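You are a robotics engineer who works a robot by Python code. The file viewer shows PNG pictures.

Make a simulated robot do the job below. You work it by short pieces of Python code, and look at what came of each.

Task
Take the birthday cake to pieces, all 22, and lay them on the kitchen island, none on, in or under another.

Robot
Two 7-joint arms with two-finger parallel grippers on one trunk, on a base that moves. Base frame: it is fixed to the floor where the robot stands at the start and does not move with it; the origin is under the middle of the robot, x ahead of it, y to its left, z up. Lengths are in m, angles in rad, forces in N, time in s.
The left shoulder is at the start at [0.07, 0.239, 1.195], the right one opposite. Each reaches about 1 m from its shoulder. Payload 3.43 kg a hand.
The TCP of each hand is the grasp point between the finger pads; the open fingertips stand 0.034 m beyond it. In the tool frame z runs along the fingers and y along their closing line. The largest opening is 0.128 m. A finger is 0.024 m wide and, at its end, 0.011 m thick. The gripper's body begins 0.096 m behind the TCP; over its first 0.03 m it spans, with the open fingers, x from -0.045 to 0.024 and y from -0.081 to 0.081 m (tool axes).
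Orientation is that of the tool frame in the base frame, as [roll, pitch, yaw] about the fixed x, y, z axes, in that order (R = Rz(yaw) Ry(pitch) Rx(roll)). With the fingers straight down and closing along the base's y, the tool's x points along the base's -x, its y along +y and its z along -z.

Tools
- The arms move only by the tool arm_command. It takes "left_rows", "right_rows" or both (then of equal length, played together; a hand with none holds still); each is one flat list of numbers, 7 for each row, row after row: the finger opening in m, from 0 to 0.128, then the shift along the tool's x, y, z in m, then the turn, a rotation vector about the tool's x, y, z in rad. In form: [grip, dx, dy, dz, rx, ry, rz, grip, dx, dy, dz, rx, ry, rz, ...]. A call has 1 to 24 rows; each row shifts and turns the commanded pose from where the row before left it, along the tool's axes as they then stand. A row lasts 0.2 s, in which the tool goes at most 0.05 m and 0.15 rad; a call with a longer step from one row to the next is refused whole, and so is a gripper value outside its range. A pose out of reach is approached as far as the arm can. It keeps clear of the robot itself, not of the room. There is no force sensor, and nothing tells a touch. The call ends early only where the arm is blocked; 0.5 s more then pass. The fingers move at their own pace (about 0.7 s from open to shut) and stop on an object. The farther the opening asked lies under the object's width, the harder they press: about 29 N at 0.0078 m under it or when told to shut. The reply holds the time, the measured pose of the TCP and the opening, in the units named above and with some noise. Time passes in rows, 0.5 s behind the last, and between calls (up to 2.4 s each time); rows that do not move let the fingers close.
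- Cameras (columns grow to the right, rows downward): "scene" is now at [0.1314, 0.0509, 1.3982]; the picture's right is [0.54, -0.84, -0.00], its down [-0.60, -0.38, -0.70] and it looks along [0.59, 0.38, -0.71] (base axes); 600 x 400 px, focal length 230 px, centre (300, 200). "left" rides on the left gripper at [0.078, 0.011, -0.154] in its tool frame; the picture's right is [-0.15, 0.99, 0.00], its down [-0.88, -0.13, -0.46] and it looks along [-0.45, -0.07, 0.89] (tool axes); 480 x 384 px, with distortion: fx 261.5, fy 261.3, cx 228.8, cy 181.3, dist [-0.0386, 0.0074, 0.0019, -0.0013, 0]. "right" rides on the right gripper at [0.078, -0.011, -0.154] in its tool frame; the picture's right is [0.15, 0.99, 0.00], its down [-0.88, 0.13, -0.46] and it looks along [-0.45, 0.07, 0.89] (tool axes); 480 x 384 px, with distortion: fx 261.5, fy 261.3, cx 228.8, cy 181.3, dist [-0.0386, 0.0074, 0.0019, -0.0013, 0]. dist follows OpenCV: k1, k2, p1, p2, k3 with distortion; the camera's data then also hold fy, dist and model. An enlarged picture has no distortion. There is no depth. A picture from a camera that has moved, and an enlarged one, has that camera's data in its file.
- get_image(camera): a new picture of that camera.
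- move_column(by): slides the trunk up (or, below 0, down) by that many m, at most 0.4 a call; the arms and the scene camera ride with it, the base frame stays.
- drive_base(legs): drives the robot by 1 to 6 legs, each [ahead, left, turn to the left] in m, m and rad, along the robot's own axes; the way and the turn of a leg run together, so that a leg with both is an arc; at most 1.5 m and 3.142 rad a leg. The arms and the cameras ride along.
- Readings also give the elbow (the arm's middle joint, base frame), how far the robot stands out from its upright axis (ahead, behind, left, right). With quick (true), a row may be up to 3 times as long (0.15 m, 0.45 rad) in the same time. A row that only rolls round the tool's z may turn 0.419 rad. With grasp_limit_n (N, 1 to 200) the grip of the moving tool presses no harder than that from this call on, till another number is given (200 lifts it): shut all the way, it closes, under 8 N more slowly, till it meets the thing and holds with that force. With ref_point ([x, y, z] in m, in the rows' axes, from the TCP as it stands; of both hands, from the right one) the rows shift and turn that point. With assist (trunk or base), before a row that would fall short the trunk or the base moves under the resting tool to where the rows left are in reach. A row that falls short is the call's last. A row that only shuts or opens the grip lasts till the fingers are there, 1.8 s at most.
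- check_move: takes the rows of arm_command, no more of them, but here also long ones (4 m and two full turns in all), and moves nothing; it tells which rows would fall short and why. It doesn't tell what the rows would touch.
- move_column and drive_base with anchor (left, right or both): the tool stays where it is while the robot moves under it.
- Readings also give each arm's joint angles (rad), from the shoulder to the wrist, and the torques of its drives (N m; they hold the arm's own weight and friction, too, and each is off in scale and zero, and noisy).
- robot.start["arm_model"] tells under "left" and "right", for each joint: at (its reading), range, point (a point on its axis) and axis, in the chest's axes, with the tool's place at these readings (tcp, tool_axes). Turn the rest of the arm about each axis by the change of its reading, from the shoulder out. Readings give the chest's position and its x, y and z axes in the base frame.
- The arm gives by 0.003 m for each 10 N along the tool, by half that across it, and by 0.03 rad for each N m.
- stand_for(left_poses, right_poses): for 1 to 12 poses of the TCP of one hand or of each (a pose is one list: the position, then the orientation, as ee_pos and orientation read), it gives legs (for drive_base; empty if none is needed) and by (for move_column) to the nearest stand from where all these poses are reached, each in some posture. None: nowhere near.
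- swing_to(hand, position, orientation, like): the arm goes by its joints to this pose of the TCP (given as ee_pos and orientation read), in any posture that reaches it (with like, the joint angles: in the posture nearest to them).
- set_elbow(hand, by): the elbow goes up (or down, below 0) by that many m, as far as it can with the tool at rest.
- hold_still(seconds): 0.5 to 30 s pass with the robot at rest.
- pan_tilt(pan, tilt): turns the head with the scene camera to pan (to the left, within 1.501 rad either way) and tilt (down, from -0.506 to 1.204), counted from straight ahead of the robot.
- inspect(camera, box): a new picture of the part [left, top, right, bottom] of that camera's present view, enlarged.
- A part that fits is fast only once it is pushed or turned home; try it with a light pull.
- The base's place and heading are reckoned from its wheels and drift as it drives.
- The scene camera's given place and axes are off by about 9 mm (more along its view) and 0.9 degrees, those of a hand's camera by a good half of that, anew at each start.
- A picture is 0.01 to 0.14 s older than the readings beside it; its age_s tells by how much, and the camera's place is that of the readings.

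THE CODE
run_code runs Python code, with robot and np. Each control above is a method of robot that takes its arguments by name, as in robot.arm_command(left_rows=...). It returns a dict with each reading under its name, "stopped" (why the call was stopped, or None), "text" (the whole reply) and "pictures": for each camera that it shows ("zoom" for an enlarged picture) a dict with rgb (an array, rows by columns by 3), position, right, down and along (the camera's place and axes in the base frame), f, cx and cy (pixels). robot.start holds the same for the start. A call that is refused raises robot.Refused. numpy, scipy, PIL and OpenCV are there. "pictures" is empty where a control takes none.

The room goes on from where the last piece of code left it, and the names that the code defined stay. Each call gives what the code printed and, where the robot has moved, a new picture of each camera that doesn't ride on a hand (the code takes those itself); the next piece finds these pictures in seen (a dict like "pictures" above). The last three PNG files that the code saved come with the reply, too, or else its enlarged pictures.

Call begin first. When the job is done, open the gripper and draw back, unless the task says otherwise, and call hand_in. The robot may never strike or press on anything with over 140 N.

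Request:
begin()

```text
The code runs in /workdir/runs/start0.
time_s: 0.0
left_ee_pos: [0.4179, 0.4275, 1.28]
left_orientation: [-3.141, -0.002, 3.14]
left_grip_width: 0.128
left_joint angles: [-0.103, 2.162, 0.56, 1.892, -0.871, 1.73, -2.56]
left_joint torques: [10.78, 17.15, 6.07, -7.52, -0.03, -0.05, -0.12]
left_elbow: [0.1245, 0.586, 1.4422]
right_ee_pos: [0.6961, -0.0119, 1.1789]
right_orientation: [3.14, -0.001, 3.141]
right_grip_width: 0.1281
right_joint angles: [1.84, 0.122, -1.407, 1.047, -1.431, 1.869, -2.175]
right_joint torques: [25.22, 1.95, 7.01, -1.51, 0.33, 0.45, 0.26]
right_elbow: [0.483, -0.2618, 1.3143]
trunk travel left (down, up): [-0.675, 0.265]
robot x, y, heading: [0.0008, -0.0028, -0.004]
stands out: [0.75, 0.299, 0.676, 0.337]
chest position: [0.0042, 0.0022, 1.1956]
chest axes: [[1.0, 0.0, -0.0037], [0.0, 1.0, -0.0017], [0.0037, 0.0017, 1.0]]
head pan, tilt: [0.567, 0.785]
at 0 s; pictures: scene
```

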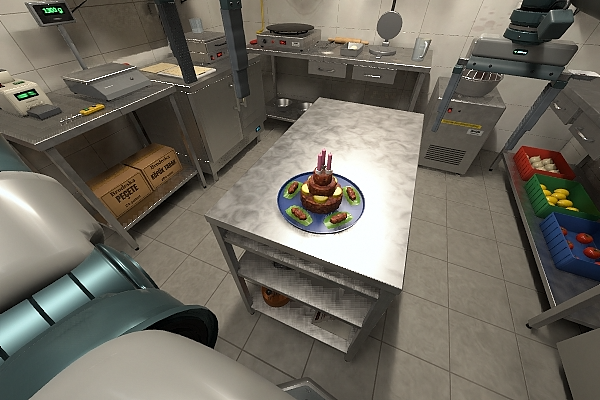

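```python
import json
print(robot.start.keys())
print(robot.start["text"])
print({k:v for k,v in robot.start["pictures"]["scene"].items() if k!='rgb'})
print(robot.start["arm_model"])
r=robot.inspect(camera="scene", box=[265,140,375,240])
print(r["text"]); print({k:(v if k!='rgb' else v.shape) for k,v in r["pictures"]["zoom"].items()})
```

```text
dict_keys(['stopped', 'text', 'time_s', 'left_ee_pos', 'left_orientation', 'left_grip_width', 'left_joint angles', 'left_joint torques', 'left_elbow', 'right_ee_pos', 'right_orientation', 'right_grip_width', 'right_joint angles', 'right_joint torques', 'right_elbow', 'trunk travel left (down, up)', 'robot x, y, heading', 'stands out', 'chest position', 'chest axes', 'head pan, tilt', 'pictures', 'arm_model'])
time_s: 0.0
left_ee_pos: [0.4179, 0.4275, 1.28]
left_orientation: [-3.141, -0.002, 3.14]
left_grip_width: 0.128
left_joint angles: [-0.103, 2.162, 0.56, 1.892, -0.871, 1.73, -2.56]
left_joint torques: [10.78, 17.15, 6.07, -7.52, -0.03, -0.05, -0.12]
left_elbow: [0.1245, 0.586, 1.4422]
right_ee_pos: [0.6961, -0.0119, 1.1789]
right_orientation: [3.14, -0.001, 3.141]
right_grip_width: 0.1281
right_joint angles: [1.84, 0.122, -1.407, 1.047, -1.431, 1.869, -2.175]
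right_joint torques: [25.22, 1.95, 7.01, -1.51, 0.33, 0.45, 0.26]
right_elbow: [0.483, -0.2618, 1.3143]
trunk travel left (down, up): [-0.675, 0.265]
robot x, y, heading: [0.0008, -0.0028, -0.004]
stands out: [0.75, 0.299, 0.676, 0.337]
chest position: [0.0042, 0.0022, 1.1956]
chest axes: [[1.0, 0.0, -0.0037], [0.0, 1.0, -0.0017], [0.0037, 0.0017, 1.0]]
head pan, tilt: [0.567, 0.785]
{'position': array([0.1314, 0.0509, 1.3982]), 'right': array([ 5.368e-01, -8.437e-01, -6.000e-04]), 'down': array([-0.5995, -0.381 , -0.7039]), 'along': array([ 0.5936,  0.3782, -0.7103]), 'f': 229.9, 'cx': 300.0, 'cy': 200.0, 'age_s': 0.033}
{'left': {'at': [-0.10315, 2.16211, 0.5606, 1.89106, -0.87162, 1.72892, -2.55987], 'range': [[-1.15192, 2.96706], [-0.40143, 2.56563], [-2.56563, 2.56563], [0.03491, 2.51327], [-2.86234, 2.86234], [-2.00713, 2.00713], [-3.00197, 3.00197]], 'point': [[0.0656, 0.1613, 0.0009], [0.0656, 0.2374, 0.001], [0.0727, 0.344, 0.0725], [0.1183, 0.583, 0.2508], [0.2178, 0.5472, 0.2891], [0.4065, 0.4229, 0.326], [0.4068, 0.423, 0.271]], 'axis': [[0.0, -1.0, -0.0017], [0.9951, 0.0002, -0.0994], [-0.0554, -0.8293, -0.5561], [0.4592, 0.4734, -0.7517], [-0.8241, 0.5429, -0.1614], [0.5494, 0.8355, 0.0056], [-0.0065, -0.0024, 1.0]], 'slides': [False, False, False, False, False, False, False], 'tcp': [0.408, 0.4235, 0.09], 'tool_axes': [[-1.0, -0.0001, -0.0065], [-0.0001, 1.0, 0.0024], [0.0065, 0.0024, -1.0]]}, 'right': {'at': [1.84028, 0.12182, -1.40743, 1.04667, -1.43169, 1.86855, -2.17381], 'range': [[-1.15192, 2.96706], [-0.40143, 2.56563], [-2.56563, 2.56563], [0.03491, 2.51327], [-2.86234, 2.86234], [-2.00713, 2.00713], [-3.00197, 3.00197]], 'point': [[0.0656, -0.1653, 0.0003], [0.0656, -0.2414, 0.0002], [0.1884, -0.2571, 0.0346], [0.4774, -0.2618, 0.121], [0.5614, -0.1965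, 0.1577], [0.6851, -0.0165, 0.2261], [0.6855, -0.0163, 0.1711]], 'axis': [[0.0, -1.0, -0.0017], [0.2697, 0.0016, -0.9629], [0.9558, -0.122, 0.2675], [-0.2852, -0.1631, 0.9445], [0.5404, 0.7865, 0.299], [-0.8235, 0.5673, -0.0039], [0.0065, 0.0026, -1.0]], 'slides': [False, False, False, False, False, False, False], 'tcp': [0.6867, -0.0159, -0.0099], 'tool_axes': [[-1.0, 0.0002, -0.0065], [0.0002, 1.0, 0.0026], [0.0065, 0.0026, -1.0]]}}
4.00 times; it has an f, cx and cy of its own
{'position': array([0.1314, 0.0509, 1.3982]), 'right': array([ 5.368e-01, -8.437e-01, -6.000e-04]), 'down': array([-0.5995, -0.381 , -0.7039]), 'along': array([ 0.5936,  0.3782, -0.7103]), 'f': 919.7, 'cx': 220.0, 'cy': 240.0, 'age_s': 0.033, 'rgb': (400, 600, 3)}
at 0 s; pictures: 002_zoom.png
```

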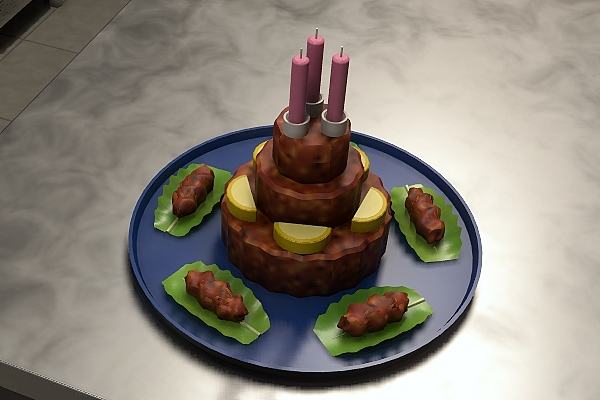

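```python
from PIL import Image
import cv2, os
def save(p,name,scale=1):
    a=p['rgb'] if isinstance(p,dict) else p
    if scale!=1: a=cv2.resize(a,None,fx=scale,fy=scale,interpolation=cv2.INTER_CUBIC)
    Image.fromarray(a).save(name)
r=robot.inspect(camera="scene", box=[295,145,350,215]); save(r['pictures']['zoom'],'z.png',2)
for c in ['left','right']:
    r=robot.get_image(camera=c); p=r['pictures'][c]; print({k:(v if k!='rgb' else v.shape) for k,v in p.items()}); save(p,c+'.png',2)
print(r['text'])
```

```text
{'position': array([0.34  , 0.4393, 1.4322]), 'right': array([ 1.458e-01,  9.893e-01, -1.000e-04]), 'down': array([ 0.8808, -0.1299,  0.4554]), 'along': array([ 0.4506, -0.0665, -0.8903]), 'f': 261.5, 'cx': 228.8, 'cy': 181.3, 'fy': 261.3, 'dist': array([-0.0386,  0.0074,  0.0019, -0.0013,  0.    ]), 'model': 'radial', 'age_s': 0.045, 'rgb': (384, 480, 3)}
{'position': array([ 0.6176, -0.0233,  1.3322]), 'right': array([-0.1464,  0.9893, -0.0018]), 'down': array([0.8811, 0.1312, 0.4545]), 'along': array([ 0.4498,  0.065 , -0.8908]), 'f': 261.5, 'cx': 228.8, 'cy': 181.3, 'fy': 261.3, 'dist': array([-0.0386,  0.0074,  0.0019, -0.0013,  0.    ]), 'model': 'radial', 'age_s': 0.051, 'rgb': (384, 480, 3)}
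taken
at 0 s; pictures: z.png, left.png, right.png
```

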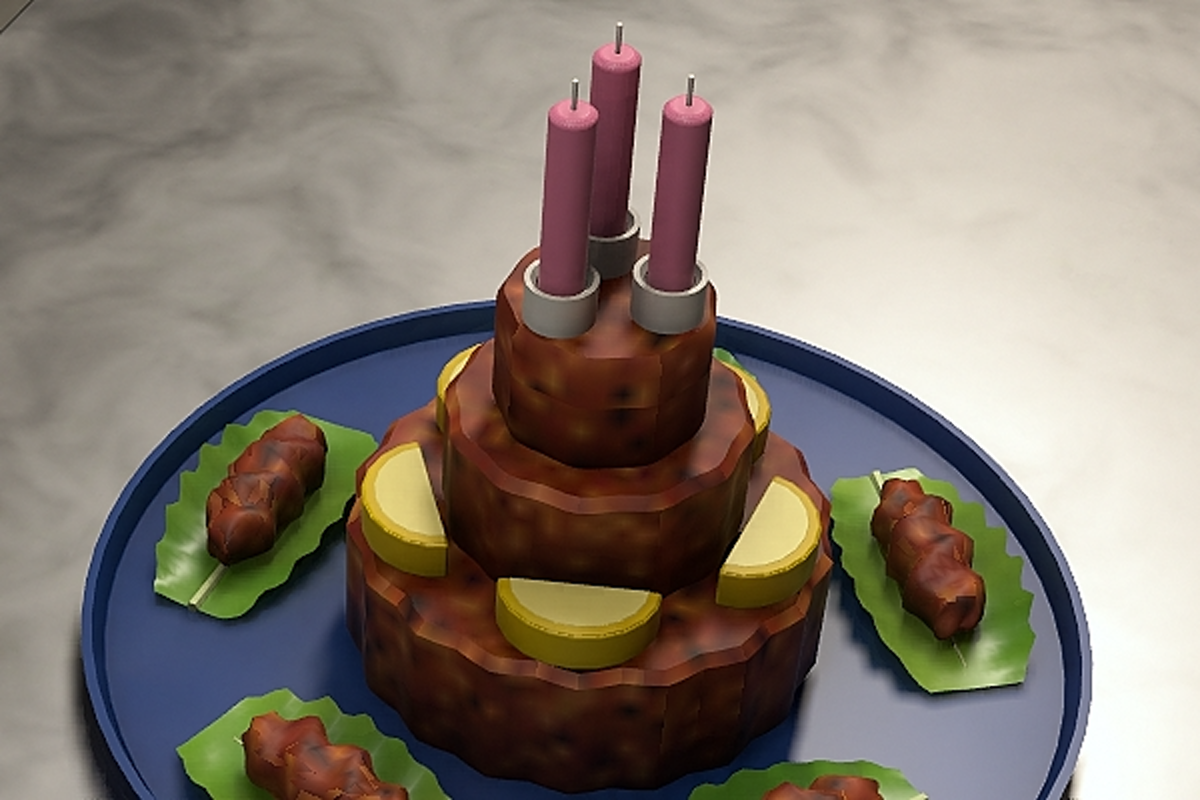

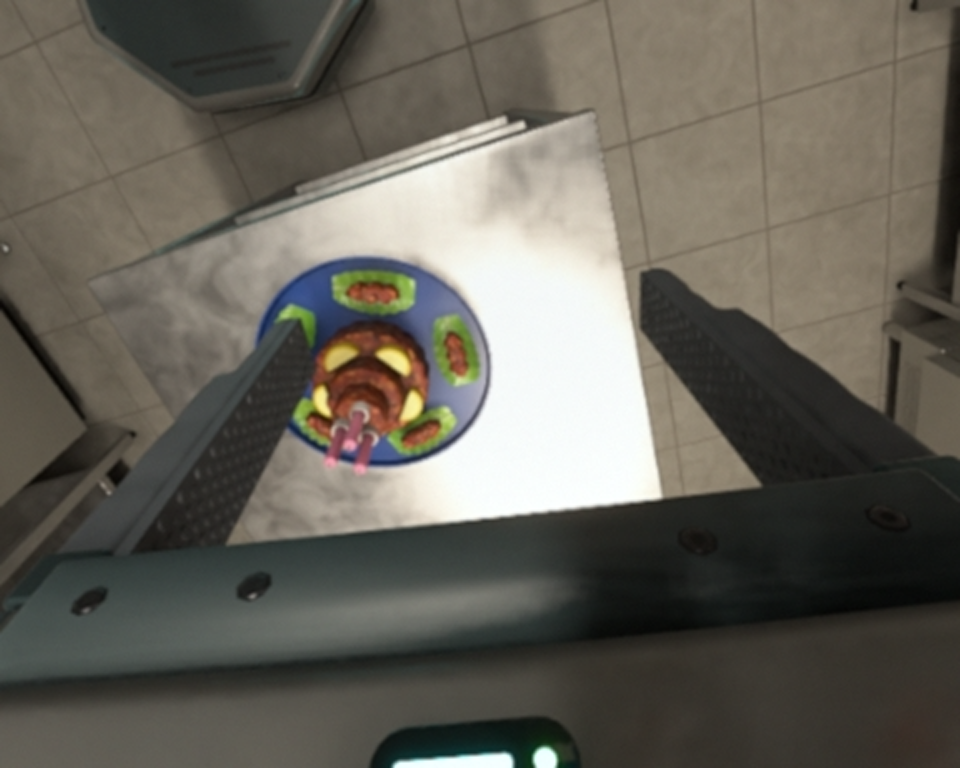

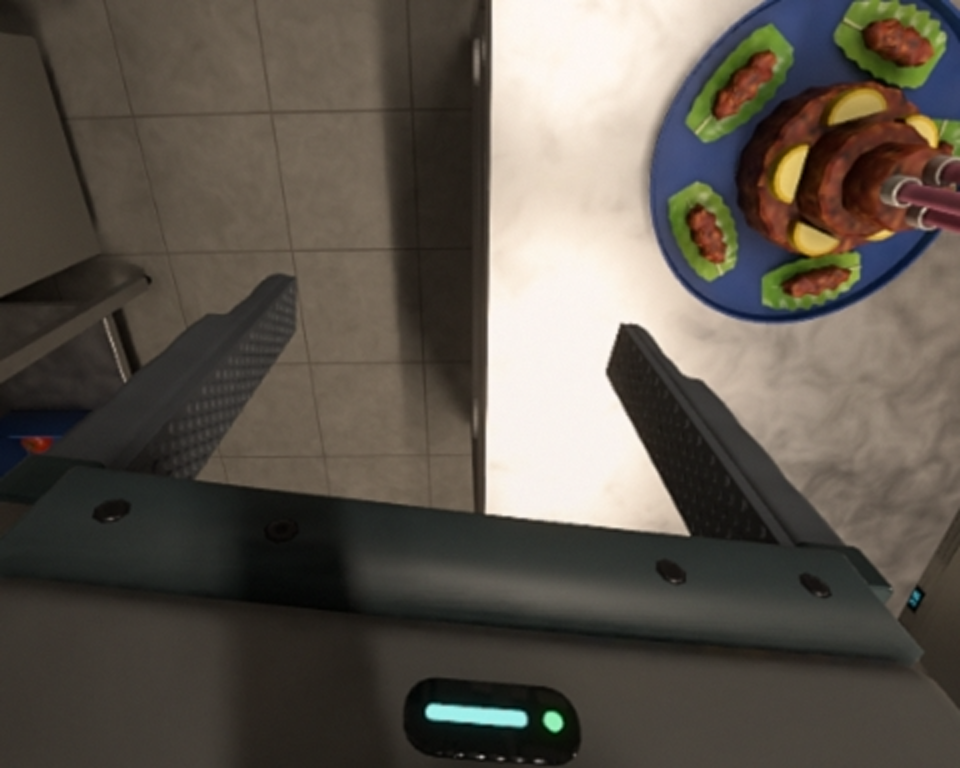

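```python
from scipy.spatial.transform import Rotation as Rot
np.set_printoptions(precision=4,suppress=True,linewidth=160)
def ray(p,u,v):
    if 'dist' in p and p['dist'] is not None:
        K=np.array([[p['f'],0,p['cx']],[0,p.get('fy',p['f']),p['cy']],[0,0,1]])
        x,y=cv2.undistortPoints(np.array([[[u,v]]],float),K,np.array(p['dist'],float))[0,0]
    else:
        x=(u-p['cx'])/p['f']; y=(v-p['cy'])/p.get('fy',p['f'])
    d=x*np.array(p['right'])+y*np.array(p['down'])+np.array(p['along'])
    return np.array(p['position']),d/np.linalg.norm(d)
def onz(p,u,v,z):
    o,d=ray(p,u,v); return o+d*(z-o[2])/d[2]
def proj(p,X):
    X=np.atleast_2d(np.array(X,float))-p['position']
    c=np.stack([X@p['right'],X@p['down'],X@p['along']],1)
    x=c[:,0]/c[:,2]; y=c[:,1]/c[:,2]
    if 'dist' in p and p['dist'] is not None:
        k1,k2,p1,p2,k3=p['dist']; r2=x*x+y*y; g=1+k1*r2+k2*r2**2+k3*r2**3
        x,y=x*g+2*p1*x*y+p2*(r2+2*x*x), y*g+p1*(r2+2*y*y)+2*p2*x*y
    return np.stack([p['cx']+p['f']*x,p['cy']+p.get('fy',p['f'])*y],1)
def tri(obs):
    A=np.zeros((3,3));b=np.zeros(3);rs=[]
    for p,u,v in obs:
        o,d=ray(p,u,v);M=np.eye(3)-np.outer(d,d);A+=M;b+=M@o;rs.append((o,M))
    X=np.linalg.solve(A,b)
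    return X,[round(float(np.linalg.norm(M@(X-o))),4) for o,M in rs]
S0=robot.start['pictures']['scene']
L0=robot.get_image(camera='left')['pictures']['left'];R0=robot.get_image(camera='right')['pictures']['right']
print(tri([(S0,205,215),(L0,595/2,111/2)]))
print(tri([(S0,402,290),(L0,88/2,281/2)]))
Z=robot.inspect(camera="scene", box=[295,145,350,215])['pictures']['zoom']
print('candle',tri([(Z,575/2,100/2),(L0,349/2,445/2)]),tri([(Z,689/2,100/2),(L0,330/2,462/2)]),tri([(Z,618/2,50/2),(L0,360/2,468/2)]))
for z in [0.85,0.9]:
  print(z,[onz(S0,u,v,z) for u,v in [(205,215),(402,290),(320,97),(424,113),(321,203)]])
```

```text
(array([0.3757, 0.5772, 0.8342]), [0.0046, 0.0046])
(array([ 0.4688, -0.0305,  0.8368]), [0.0025, 0.0025])
candle (array([0.6156, 0.2949, 1.0334]), [0.0029, 0.0029]) (array([0.6326, 0.272 , 1.0324]), [0.0024, 0.0024]) (array([0.645 , 0.2982, 1.0307]), [0.0024, 0.0024])
0.85 [array([0.3726, 0.5599, 0.85  ]), array([ 0.4633, -0.0299,  0.85  ]), array([1.3928, 0.7108, 0.85  ]), array([1.5011, 0.134 , 0.85  ]), array([0.615 , 0.2765, 0.85  ])]
0.9 [array([0.3506, 0.5135, 0.9   ]), array([ 0.433 , -0.0225,  0.9   ]), array([1.2778, 0.6506, 0.9   ]), array([1.3762, 0.1264, 0.9   ]), array([0.5709, 0.256 , 0.9   ])]
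at 0 s; pictures: 008_zoom.png
```

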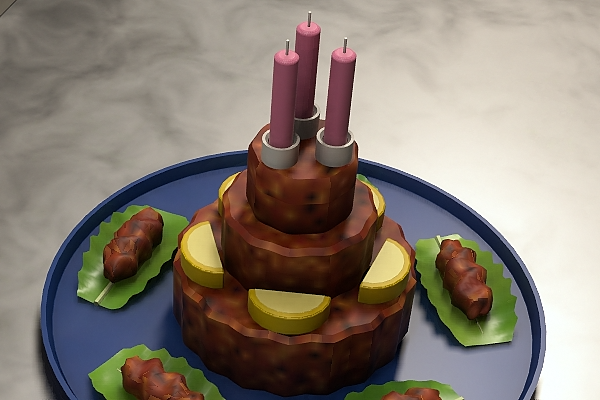

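```python
for z in [0.15,0.25,0.3]: print([onz(L0,u/2,v/2,z) for u,v in [(200,110),(320,90),(365,10),(95,40)]])
r=robot.pan_tilt(pan=1.5,tilt=0.8); print(r['text']); 
p=robot.get_image(camera='scene')['pictures']['scene']; save(p,'a.png',1.5)
r=robot.pan_tilt(pan=0.3,tilt=1.2)
```

```text
[array([ 0.2748, -0.1334,  0.15  ]), array([0.2779, 0.1433, 0.15  ]), array([0.1453, 0.2743, 0.15  ]), array([ 0.1062, -0.3092,  0.15  ])]
[array([ 0.2798, -0.0887,  0.25  ]), array([0.2828, 0.1664, 0.25  ]), array([0.1605, 0.2871, 0.25  ]), array([ 0.1244, -0.2508,  0.25  ])]
[array([ 0.2824, -0.0664,  0.3   ]), array([0.2852, 0.1779, 0.3   ]), array([0.1681, 0.2936, 0.3   ]), array([ 0.1335, -0.2216,  0.3   ])]
time_s: 1.6
left_ee_pos: [0.4176, 0.4278, 1.2798]
left_orientation: [-3.141, -0.002, 3.14]
left_grip_width: 0.128
left_joint angles: [-0.103, 2.161, 0.56, 1.89, -0.871, 1.73, -2.56]
left_joint torques: [9.89, 17.53, 5.84, -7.71, 0.03, -0.14, -0.06]
left_elbow: [0.1263, 0.585, 1.4431]
right_ee_pos: [0.6959, -0.0117, 1.179]
right_orientation: [3.141, -0.001, 3.141]
right_grip_width: 0.1281
right_joint angles: [1.84, 0.12, -1.408, 1.045, -1.431, 1.869, -2.175]
right_joint torques: [25.6, 2.23, 6.61, -1.62, 0.27, 0.45, 0.24]
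right_elbow: [0.4823, -0.2593, 1.3135]
trunk travel left (down, up): [-0.675, 0.265]
robot x, y, heading: [0.0008, -0.0028, -0.004]
stands out: [0.75, 0.299, 0.676, 0.337]
chest position: [0.0042, 0.0022, 1.1956]
chest axes: [[1.0, 0.0, -0.0037], [0.0, 1.0, -0.0017], [0.0037, 0.0017, 1.0]]
head pan, tilt: [1.501, 0.799]
at 3 s; pictures: scene, a.png
```

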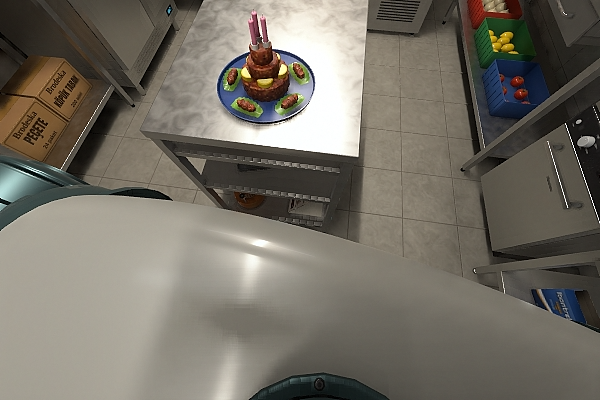

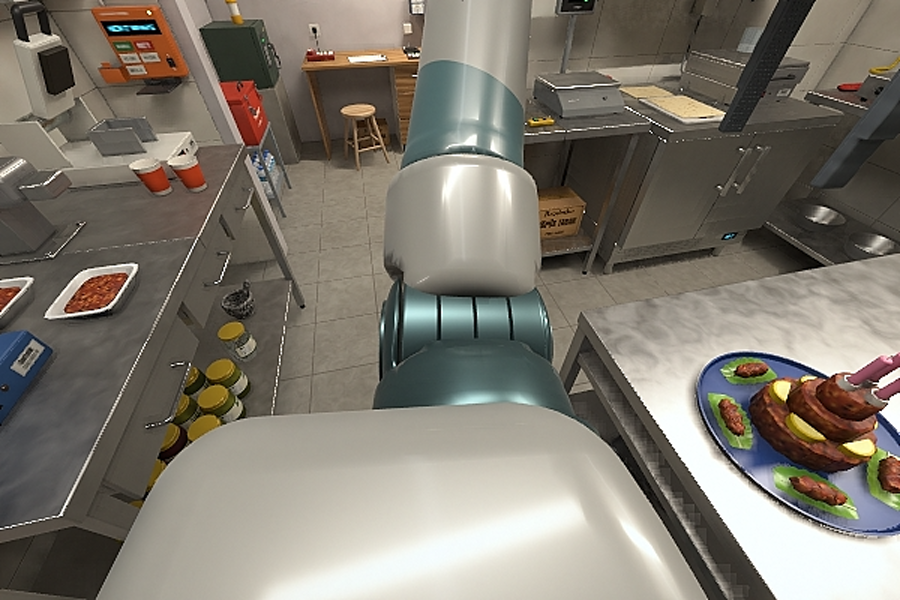

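```python
print([onz(p,u/1.5,v/1.5,0.87) for u,v in [(245,147),(65,515)]])
mid=np.array([0.422,0.273]); h=0.150
tgt=mid-0.355*np.array([np.cos(h),np.sin(h)])
print(tgt)
r=robot.drive_base(legs=[[0.03,0.0,0.0],[0,0,h+0.004]]); print(r['robot x, y, heading'],r['stopped'])
x,y,th=r['robot x, y, heading']; d=tgt-np.array([x,y])
a=d@[np.cos(th),np.sin(th)]; l=d@[-np.sin(th),np.cos(th)]
print(a,l)
r=robot.drive_base(legs=[[0,l,0],[a,0,0]]); print(r['text'])
r=robot.pan_tilt(pan=0.0,tilt=0.8)
```

```text
[array([-0.6162,  1.4575,  0.87  ]), array([-0.4438,  0.2419,  0.87  ])]
[0.071  0.2199]
[0.0323, 0.0043, 0.16] None
0.07254902430081357 0.20673160675908847
time_s: 9.0
left_ee_pos: [0.4089, 0.7137, 1.2796]
left_orientation: [-3.139, -0.003, -2.981]
left_grip_width: 0.128
left_joint angles: [-0.105, 2.162, 0.56, 1.89, -0.871, 1.73, -2.56]
left_joint torques: [10.45, 17.9, 6.27, -7.9, -0.03, -0.2, -0.05]
left_elbow: [0.0985, 0.8238, 1.4447]
right_ee_pos: [0.7539, 0.3239, 1.1793]
right_orientation: [-3.139, -0.001, -2.984]
right_grip_width: 0.1281
right_joint angles: [1.84, 0.12, -1.408, 1.044, -1.431, 1.869, -2.175]
right_joint torques: [25.18, 1.88, 6.19, -1.97, 0.14, 0.42, 0.29]
right_elbow: [0.5828, 0.0455, 1.3154]
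trunk travel left (down, up): [-0.675, 0.265]
robot x, y, heading: [0.0688, 0.2277, 0.162]
stands out: [0.75, 0.299, 0.675, 0.337]
chest position: [0.0683, 0.2283, 1.1952]
chest axes: [[0.9874, 0.1584, -0.0034], [-0.1584, 0.9874, -0.0016], [0.0031, 0.0021, 1.0]]
head pan, tilt: [0.3, 1.201]
at 10 s; pictures: scene
```

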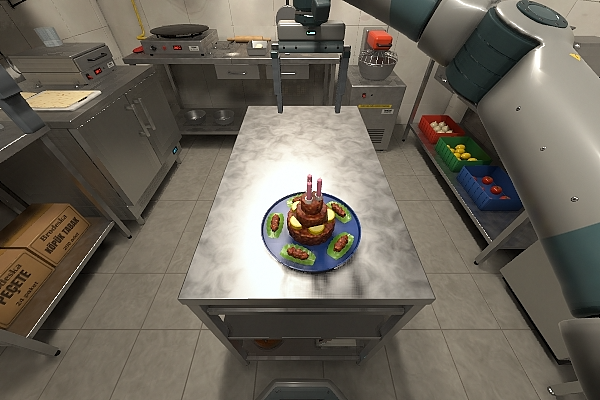

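```python
TH=0.160; O=np.array([0.0688,0.2277,0.0]); RW=Rot.from_euler('z',TH).as_matrix()
def toW(p): return RW.T@(np.array(p,float)-O)
def toB(p): return RW@np.array(p,float)+O
def picW(p):
    q=dict(p); q['position']=toW(p['position'])
    for k in ['right','down','along']:
        v=RW.T@np.array(p[k],float); q[k]=v/np.linalg.norm(v)
    return q
ST={}
def upd(r):
    for k,v in r.items():
        if k not in('pictures',): ST[k]=v
    return r
def pose(h):
    return toW(ST[h+'_ee_pos']), RW.T@Rot.from_euler('xyz',ST[h+'_orientation']).as_matrix()
def img(c):
    r=robot.get_image(camera=c); return picW(r['pictures'][c])
def zoom(c,box):
    r=robot.inspect(camera=c,box=[int(b) for b in box]); return picW(r['pictures']['zoom'])
def zoom_at(c,X,half=40,p=None):
    p=p or img(c); u,v=proj(p,X)[0]; H,W=p['rgb'].shape[:2]
    hw=half*W/H
    u=np.clip(u,hw,W-hw); v=np.clip(v,half,H-half)
    return zoom(c,[round(u-hw),round(v-half),round(u+hw),round(v+half)])
R_DOWN=np.array([[-1,0,0],[0,1,0],[0,0,-1.0]])
def Rd(yaw=0,tilt=0,side=0):
    # yaw about vertical (deg); tilt>0: fingertips point away from the camera side (forward at yaw 0)
    return Rot.from_euler('z',yaw,degrees=True).as_matrix()@Rot.from_euler('y',-tilt,degrees=True).as_matrix()@Rot.from_euler('x',side,degrees=True).as_matrix()@R_DOWN
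r=upd(robot.hold_still(seconds=0.5))
print(pose('left'),pose('right'))
P=img('right'); save(P,'a.png',2); 
print(P['position'])
Z=zoom('right',[130,0,330,160]); save(Z,'z.png',2)
S=img('scene')
print([onz(S,u,v,0.835) for u,v in [(179,299),(436,299),(249,106),(356,106)]])
```

```text
(array([0.4135, 0.4256, 1.2796]), array([[-1.    , -0.0006, -0.003 ],
       [-0.0006,  1.    , -0.0026],
       [ 0.003 , -0.0026, -1.    ]])) (array([ 0.6919, -0.0141,  1.1791]), array([[-1.    ,  0.0024, -0.001 ],
       [ 0.0024,  1.    , -0.0026],
       [ 0.001 , -0.0026, -1.    ]]))
[ 0.6145 -0.0257  1.3327]
[array([0.3528, 0.2889, 0.835 ]), array([ 0.3516, -0.3275,  0.835 ]), array([1.4106, 0.2811, 0.835 ]), array([ 1.4113, -0.3172,  0.835 ])]
at 11 s; pictures: scene, a.png, z.png
```

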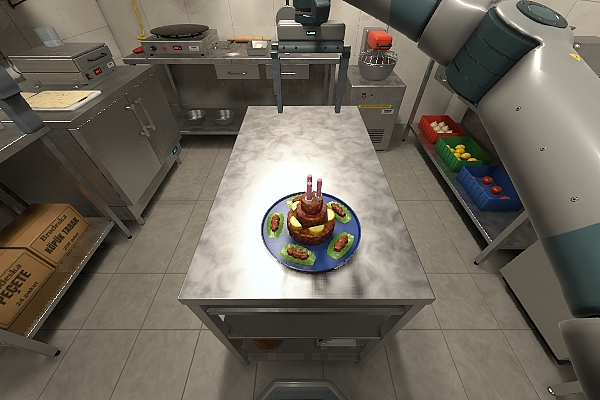

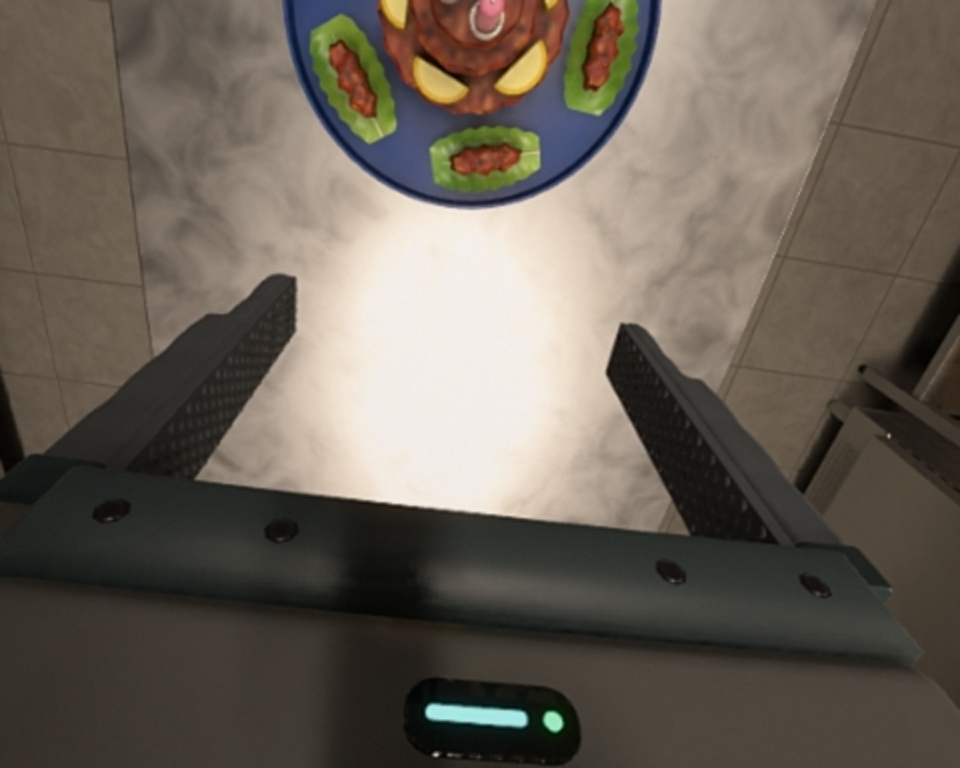

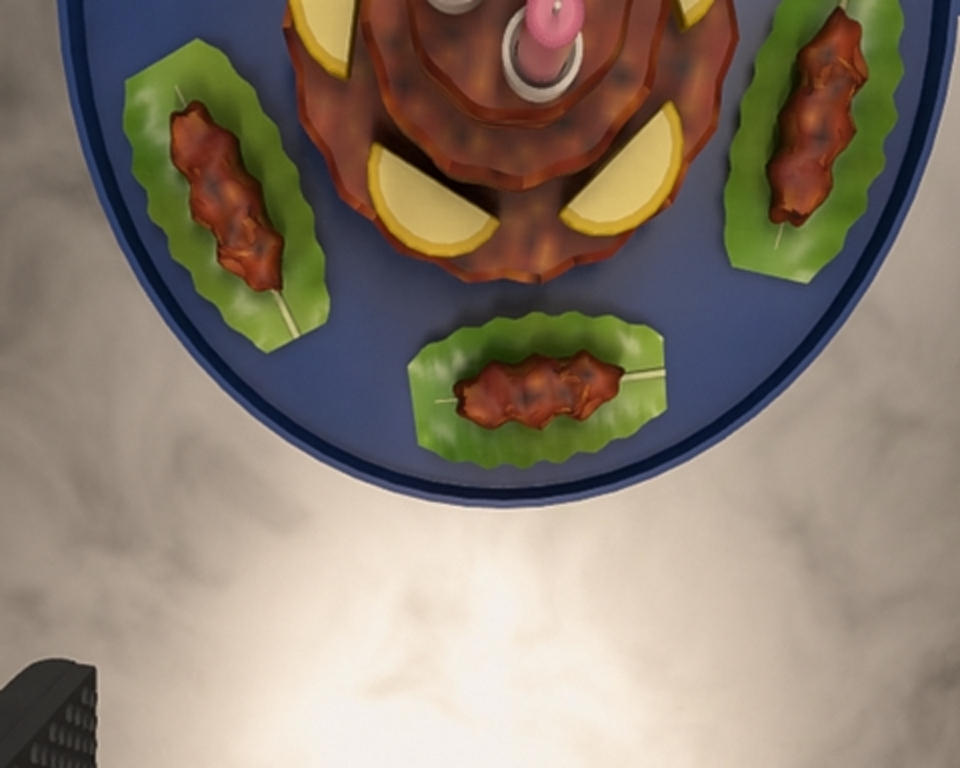

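```python
GRIP={'left':0.128,'right':0.128}
def mkrows(p0,R0,wps,g,step=0.04,ang=0.13,n=None):
    rows=[];p=np.array(p0,float);R=R0.copy()
    for (p1,R1) in wps:
        p1=np.array(p1,float)
        rv=Rot.from_matrix(R.T@R1).as_rotvec()
        k=n or max(1,int(np.ceil(max(np.linalg.norm(p1-p)/step,np.linalg.norm(rv)/ang))))
        dp=(p1-p)/k; dR=Rot.from_rotvec(rv/k).as_matrix()
        for i in range(k):
            rows.append([g,*(R.T@dp),*(rv/k)]); R=R@dR; p=p+dp
    return rows
def flat(rows): return [float(x) for r in rows for x in r]
def perr(h,p,R):
    q,Q=pose(h); return q-np.array(p), np.degrees(np.linalg.norm(Rot.from_matrix(R.T@Q).as_rotvec()))
def move(h,p,R=None,g=None,step=0.04,ang=0.13,via=(),fix=True,quiet=False,**kw):
    if g is not None: GRIP[h]=g
    p0,R0=pose(h); R=R0 if R is None else R
    rows=mkrows(p0,R0,list(via)+[(p,R)],GRIP[h],step,ang)
    for i in range(0,len(rows),24):
        r=upd(robot.arm_command(**{h+'_rows':flat(rows[i:i+24])},**kw))
        if r['stopped']:
            print('STOPPED',r['stopped'],pose(h)[0]); raise RuntimeError(r['text'])
    e,a=perr(h,p,R)
    if fix and (np.linalg.norm(e)>0.0012 or a>0.7) and np.linalg.norm(e)<0.02:
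        p0,R0=pose(h); r=upd(robot.arm_command(**{h+'_rows':flat(mkrows(p0,R0,[(p,R)],GRIP[h],step,ang))}))
        e,a=perr(h,p,R)
    if not quiet: print(h,'at',pose(h)[0],'err',e,round(a,2),'grip',ST[h+'_grip_width'])
    if np.linalg.norm(e)>0.02: raise RuntimeError(r['text'])
    return r
def grip(h,g,n=None,rows=1):
    GRIP[h]=g; kw={} if n is None else {'grasp_limit_n':n}
    r=upd(robot.arm_command(**{h+'_rows':[g,0,0,0,0,0,0]*rows},**kw))
    print(h,'grip',ST[h+'_grip_width'],r['stopped'] or ''); return ST[h+'_grip_width']
def check(h,wps):
    p0,R0=pose(h); rows=mkrows(p0,R0,wps,GRIP[h],n=1)
    return robot.check_move(**{h+'_rows':flat(rows)})['text']
print(check('right',[([0.58,-0.02,1.18],Rd(0,-15))]))
r=move('right',[0.58,-0.02,1.18],Rd(0,-15)); print(r['text'])
P1=img('right'); save(P1,'a.png',2)
Z1=zoom_at('right',[0.565,-0.03,0.87],95,P1); save(Z1,'z.png',2)
```

```text
every row is in reach
right at [ 0.5797 -0.0202  1.1798] err [-0.0003 -0.0002 -0.0002] 0.2 grip 0.1281
time_s: 13.7
left_ee_pos: [0.4092, 0.7137, 1.2796]
left_orientation: [-3.139, -0.003, -2.981]
left_grip_width: 0.128
left_joint angles: [-0.105, 2.162, 0.56, 1.887, -0.871, 1.73, -2.562]
left_joint torques: [10.57, 17.82, 5.63, -7.01, 0.07, -0.15, -0.05]
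left_elbow: [0.0969, 0.823, 1.4442]
right_ee_pos: [0.6443, 0.3001, 1.1798]
right_orientation: [3.141, -0.265, -2.98]
right_grip_width: 0.1281
right_joint angles: [1.955, 0.223, -1.609, 1.312, -0.977, 1.82, -1.99]
right_joint torques: [23.37, 1.52, 7.38, -3.37, 0.46, 0.41, 0.19]
right_elbow: [0.5706, 0.0003, 1.3504]
right joints allow a turn about the tool's z of: [5.411, -1.047]
trunk travel left (down, up): [-0.675, 0.265]
robot x, y, heading: [0.0689, 0.2277, 0.162]
stands out: [0.705, 0.299, 0.675, 0.373]
chest position: [0.0698, 0.2276, 1.1936]
chest axes: [[0.9874, 0.1584, -0.0035], [-0.1584, 0.9874, -0.0016], [0.0032, 0.0021, 1.0]]
head pan, tilt: [-0.002, 0.801]
at 14 s; pictures: scene, a.png, z.png
```

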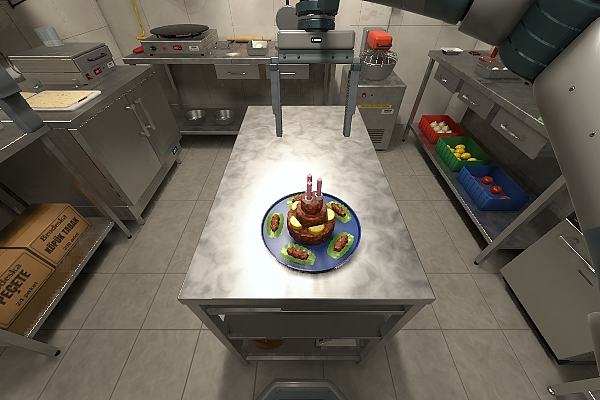

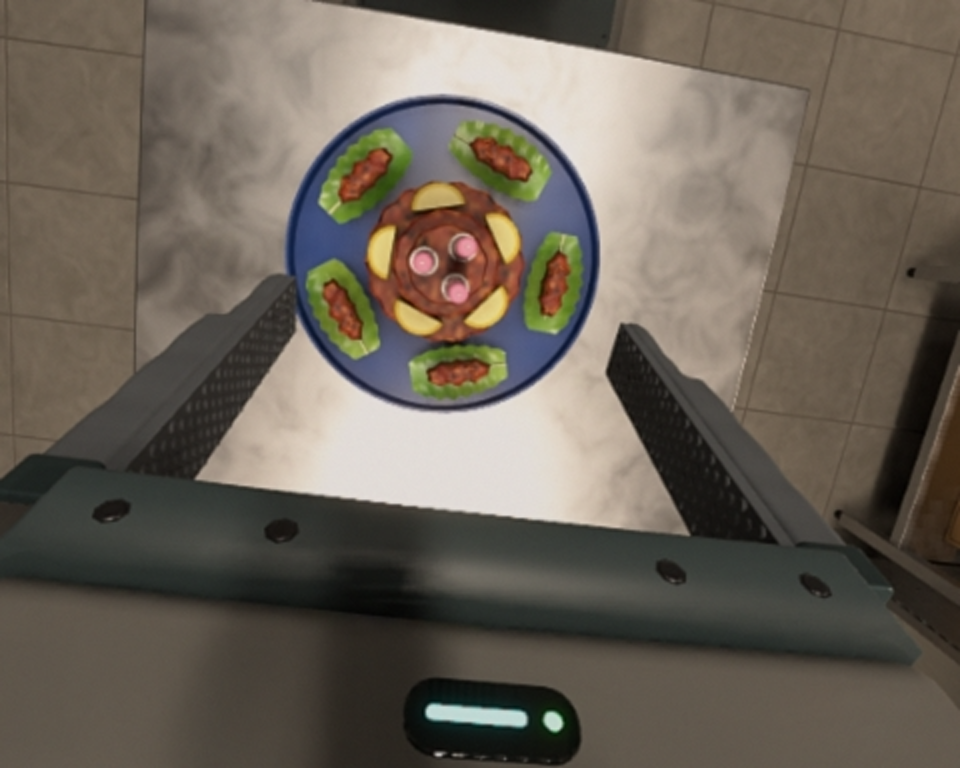

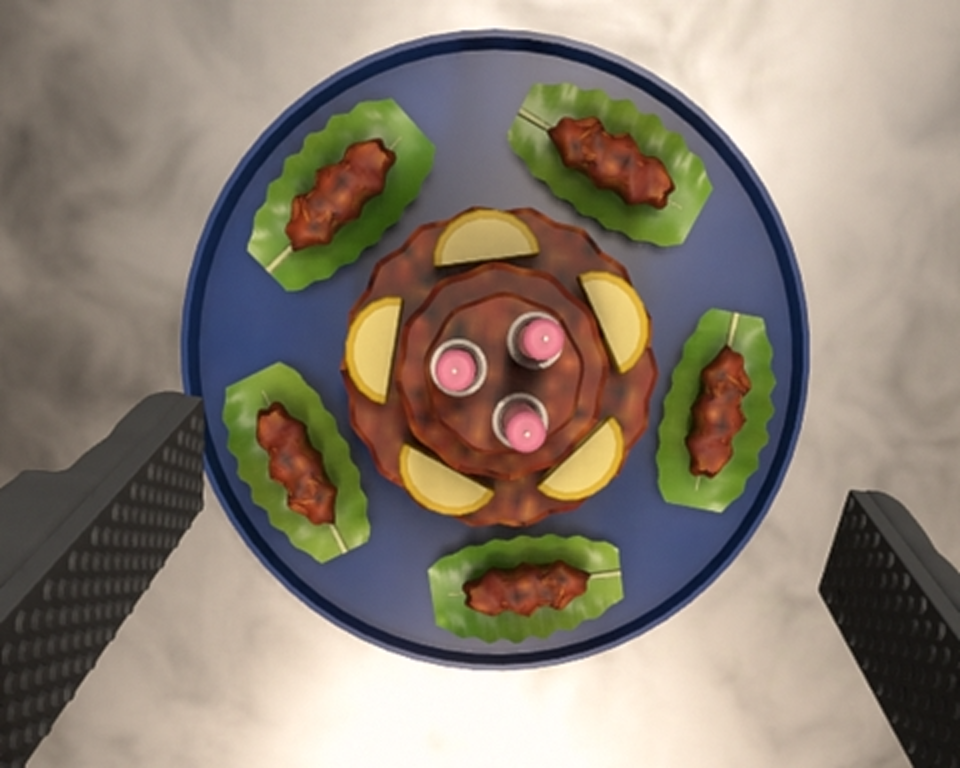

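```python
C=np.array([0.565,-0.03,0.87])
VIEWS=[]
def view(h,X=C,half=100):
    upd(robot.hold_still(seconds=0.5))
    p=img(h); z=zoom_at(h,X,half,p); VIEWS.append((h,pose(h),z)); return z
view('right')
for yaw,tilt,z,back in [(40,0,1.13,0.04),(0,15,1.12,0.12),(-45,0,1.13,0.04),(-90,10,1.12,0.09),(-135,-5,1.14,0.02),(-180,0,1.13,0.04),(-90,-15,1.15,-0.02)]:
    d=np.array([np.cos(np.radians(yaw)),np.sin(np.radians(yaw)),0])
    p=np.array([C[0],C[1],z])-back*d
    t=check('right',[(p,Rd(yaw,tilt))])
    if 'every row' not in t: print(yaw,t); continue
    move('right',p,Rd(yaw,tilt)); view('right')
def sheet(ims,cols,name,scale=1):
    ims=[i['rgb'] if isinstance(i,dict) else i for i in ims]
    H=max(i.shape[0] for i in ims);W=max(i.shape[1] for i in ims); rows=(len(ims)+cols-1)//cols
    a=np.zeros((H*rows,W*cols,3),np.uint8)
    for k,i in enumerate(ims): a[k//cols*H:k//cols*H+i.shape[0],k%cols*W:k%cols*W+i.shape[1]]=i
    save(a,name,scale)
sheet([v[2] for v in VIEWS],3,'a.png')
```

```text
right at [ 0.5335 -0.0537  1.1285] err [-0.0009  0.002  -0.0015] 0.24 grip 0.1281
right at [ 0.4457 -0.0283  1.1212] err [0.0007 0.0017 0.0012] 0.4 grip 0.1281
right at [ 0.5364 -0.0013  1.1305] err [-0.0003  0.0004  0.0005] 0.3 grip 0.1281
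right at [0.5655 0.0601 1.1203] err [0.0005 0.0001 0.0003] 0.14 grip 0.1281
right at [ 0.5793 -0.0159  1.1383] err [ 0.0001 -0.     -0.0017] 0.21 grip 0.1281
right at [ 0.604  -0.0293  1.1298] err [-0.001   0.0007 -0.0002] 0.62 grip 0.1281
right at [ 0.5649 -0.0496  1.15  ] err [-0.0001  0.0004  0.    ] 0.31 grip 0.1281
at 37 s; pictures: scene, a.png
```

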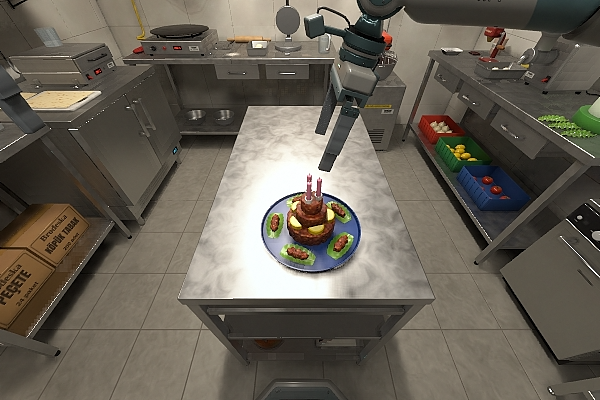

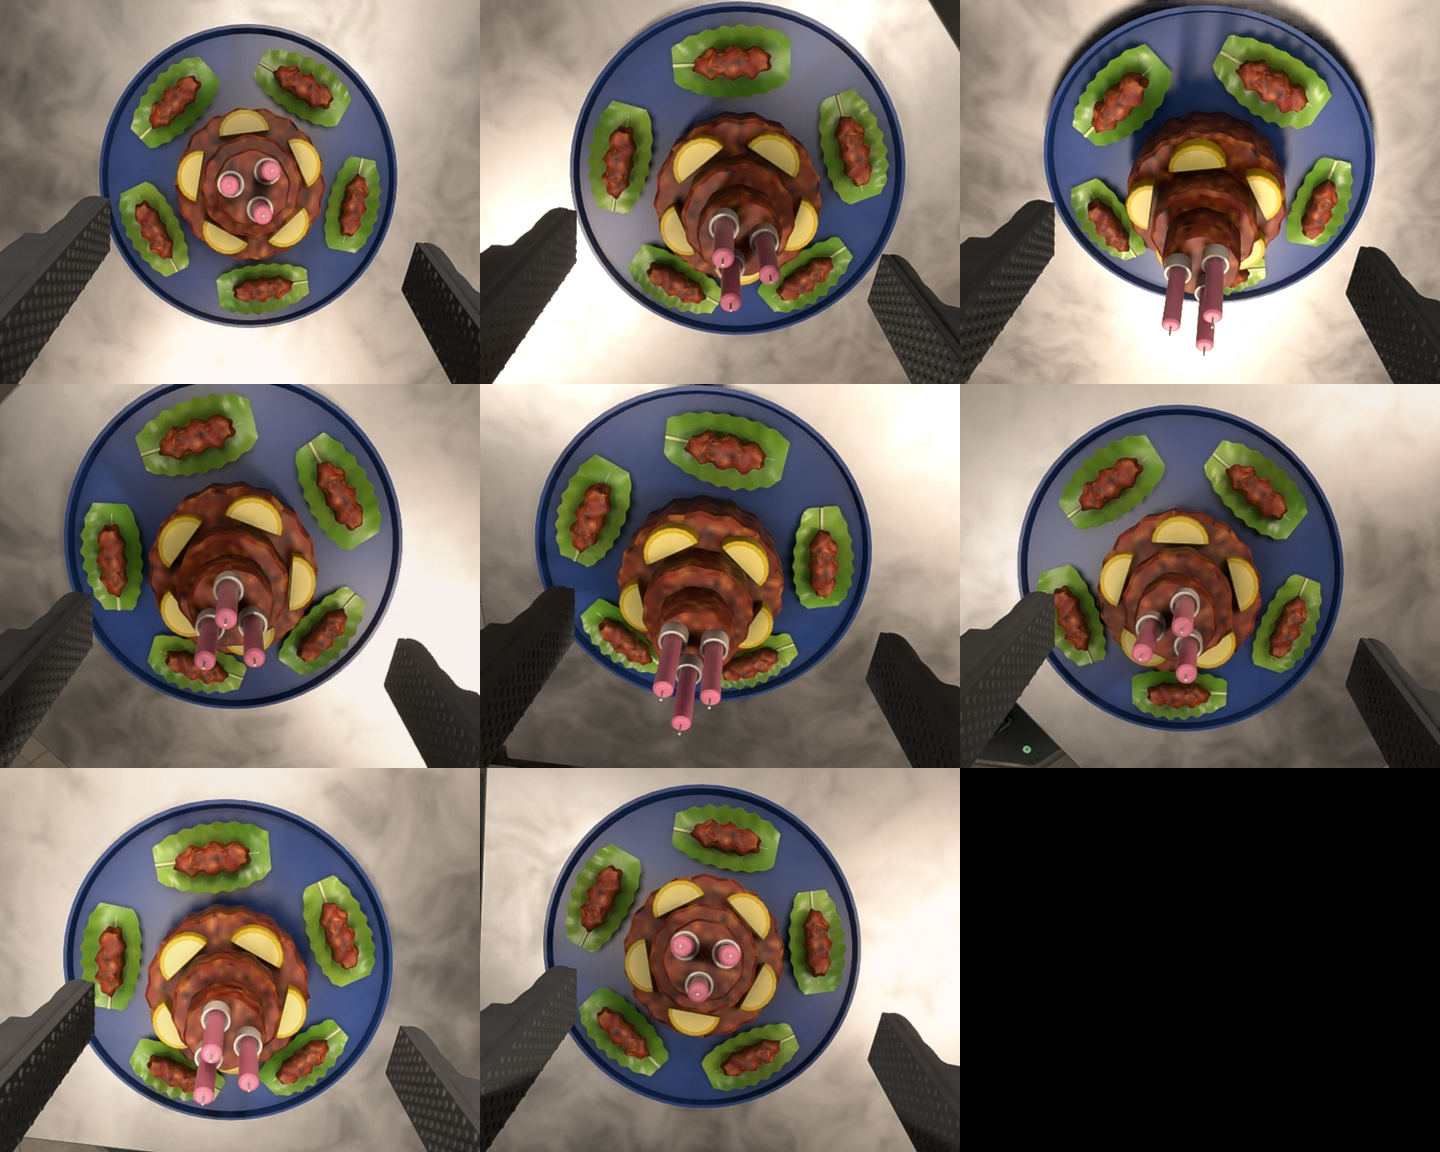

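```python
PARK={'right':(np.array([0.42,-0.42,1.18]),Rd(-30)),'left':(np.array([0.42,0.42,1.18]),Rd(30))}
print(check('right',[PARK['right']]))
move('right',*PARK['right'],via=[([0.55,-0.1,1.18],Rd(-80))],fix=False)
for yaw,tilt,z,back in [(0,-15,1.18,-0.015),(-20,0,1.13,0.04),(0,15,1.12,0.12),(45,0,1.13,0.04),(90,10,1.12,0.09),(135,-5,1.14,0.02),(180,0,1.13,0.04),(90,-15,1.15,-0.02)]:
    d=np.array([np.cos(np.radians(yaw)),np.sin(np.radians(yaw)),0])
    p=np.array([C[0],C[1],z])-back*d
    t=check('left',[(p,Rd(yaw,tilt))])
    if 'every row' not in t: print(yaw,t); continue
    move('left',p,Rd(yaw,tilt)); view('left')
sheet([v[2] for v in VIEWS if v[0]=='left'],3,'a.png')
move('left',*PARK['left'],via=[([0.55,0.1,1.18],Rd(80))],fix=False)
```

```text
every row is in reach
right at [ 0.4206 -0.4189  1.1785] err [ 0.0006  0.0011 -0.0015] 0.44 grip 0.1281
0 left hand would fall short: row 1 (row 1: joint 2 at its end (1 is at the shoulder); short by 0.201 m and 0.105 rad; another posture of the arm reaches the last pose; with assist the robot looks for a place from which the rows are in reach)
-20 left hand would fall short: row 1 (row 1: joint 1, 2 at its end (1 is at the shoulder); short by 0.152 m and 0.105 rad; another posture of the arm reaches the last pose; with assist the robot looks for a place from which the rows are in reach)
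0 left hand would fall short: row 1 (row 1: joint 2 at its end (1 is at the shoulder); short by 0.145 m and 0.087 rad; another posture of the arm reaches the last pose; with assist the robot looks for a place from which the rows are in reach)
45 left hand would fall short: row 1 (row 1: joint 2 at its end (1 is at the shoulder); short by 0.197 m and 0.297 rad; another posture of the arm reaches the last pose; with assist the robot looks for a place from which the rows are in reach)
90 left hand would fall short: row 1 (row 1: joint 2 at its end (1 is at the shoulder); short by 0.286 m and 0.768 rad; another posture of the arm reaches the last pose; with assist the robot looks for a place from which the rows are in reach)
135 left hand would fall short: row 1 (row 1: joint 2 at its end (1 is at the shoulder); short by 0.178 m and 0.803 rad; another posture of the arm reaches the last pose; with assist the robot looks for a place from which the rows are in reach)
180 left hand would fall short: row 1 (row 1: joint 1, 2 at its end (1 is at the shoulder); short by 0.189 m and 1.152 rad; another posture of the arm reaches the last pose; with assist the robot looks for a place from which the rows are in reach)
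90 left hand would fall short: row 1 (row 1: joint 1, 2 at its end (1 is at the shoulder); short by 0.109 m and 0.367 rad; another posture of the arm reaches the last pose; with assist the robot looks for a place from which the rows are in reach)
Traceback (most recent call last):
  File "code9", line 11, in <module>
    sheet([v[2] for v in VIEWS if v[0]=='left'],3,'a.png')
    ~~~~~^^^^^^^^^^^^^^^^^^^^^^^^^^^^^^^^^^^^^^^^^^^^^^^^^
  File "code8", line 16, in sheet
    H=max(i.shape[0] for i in ims);W=max(i.shape[1] for i in ims); rows=(len(ims)+cols-1)//cols
ValueError: max() iterable argument is empty
at 40 s; pictures: scene
```

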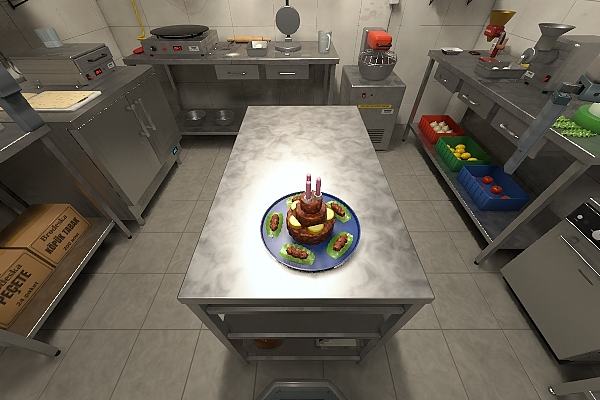

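```python
print(ST['right_joint angles'],ST['left_joint angles'])
def eul(R): return Rot.from_matrix(RW@R).as_euler('xyz').tolist()
r=upd(robot.swing_to(hand='left',position=toB([0.45,0.40,1.22]).tolist(),orientation=eul(Rd(30)),like=list(ST['right_joint angles'])))
print(r['text'])
```

```text
[2.19, 1.264, -1.637, 2.07, -1.133, 1.932, -1.737] [-0.11, 2.166, 0.562, 1.881, -0.871, 1.731, -2.567]
time_s: 47.8
left_ee_pos: [0.4497, 0.6958, 1.2199]
left_orientation: [-3.14, -0.003, -2.461]
left_grip_width: 0.128
left_joint angles: [2.241, 1.157, -1.651, 1.946, -1.103, 1.953, -1.749]
left_joint torques: [14.97, -10.44, 7.04, -4.85, 0.21, -0.12, -0.09]
left_elbow: [0.1927, 0.8723, 1.3183]
right_ee_pos: [0.5507, -0.1186, 1.1788]
right_orientation: [3.14, -0.006, 2.779]
right_grip_width: 0.1281
right_joint angles: [2.196, 1.265, -1.642, 2.073, -1.133, 1.929, -1.737]
right_joint torques: [9.85, -9.2, 6.71, -3.36, 0.29, 0.34, 0.23]
right_elbow: [0.3626, -0.3722, 1.2831]
trunk travel left (down, up): [-0.675, 0.265]
robot x, y, heading: [0.0689, 0.2277, 0.162]
stands out: [0.51, 0.299, 0.694, 0.713]
chest position: [0.069, 0.2267, 1.1927]
chest axes: [[0.9874, 0.1584, -0.0027], [-0.1584, 0.9874, 0.0], [0.0027, 0.0004, 1.0]]
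head pan, tilt: [-0.002, 0.801]
at 48 s; pictures: scene
```

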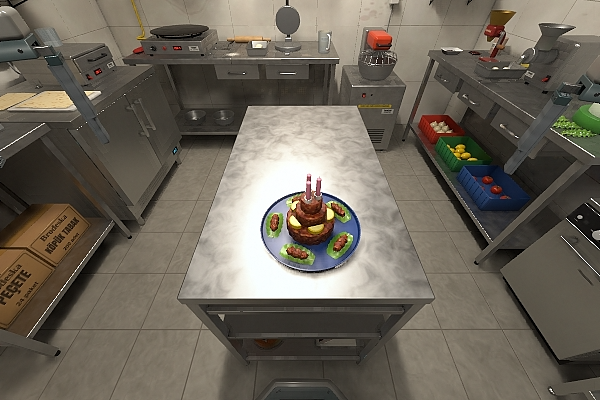

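```python
for yaw,tilt,z,back in [(0,-15,1.18,-0.015),(-30,0,1.13,0.04),(0,15,1.12,0.12),(45,0,1.13,0.04),(90,10,1.12,0.09),(135,-5,1.14,0.02),(180,0,1.13,0.04),(90,-15,1.15,-0.02)]:
    d=np.array([np.cos(np.radians(yaw)),np.sin(np.radians(yaw)),0])
    p=np.array([C[0],C[1],z])-back*d
    t=check('left',[(p,Rd(yaw,tilt))])
    if 'every row' not in t: print(yaw,t); continue
    move('left',p,Rd(yaw,tilt)); view('left')
sheet([v[2] for v in VIEWS if v[0]=='left'],3,'a.png')
move('left',*PARK['left'],via=[([0.55,0.1,1.18],Rd(80))],fix=False)
```

```text
left at [ 0.5794 -0.0332  1.1787] err [-0.0006 -0.0032 -0.0013] 0.36 grip 0.128
left at [ 0.5307 -0.009   1.1303] err [0.0004 0.001  0.0003] 0.09 grip 0.128
left at [ 0.4451 -0.03    1.1208] err [0.0001 0.     0.0008] 0.43 grip 0.128
left at [ 0.5376 -0.059   1.129 ] err [ 0.0009 -0.0007 -0.001 ] 0.38 grip 0.128
left at [ 0.5651 -0.1206  1.1186] err [ 0.0001 -0.0006 -0.0014] 0.36 grip 0.128
left at [ 0.5784 -0.0435  1.1404] err [-0.0008  0.0006  0.0004] 0.21 grip 0.128
left at [ 0.6059 -0.0307  1.1299] err [ 0.0009 -0.0007 -0.0001] 0.49 grip 0.128
left at [ 0.5646 -0.0106  1.1503] err [-0.0004 -0.0006  0.0003] 0.19 grip 0.128
left at [0.421  0.4229 1.1781] err [ 0.001   0.0029 -0.0019] 0.26 grip 0.128
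at 75 s; pictures: scene, a.png
```

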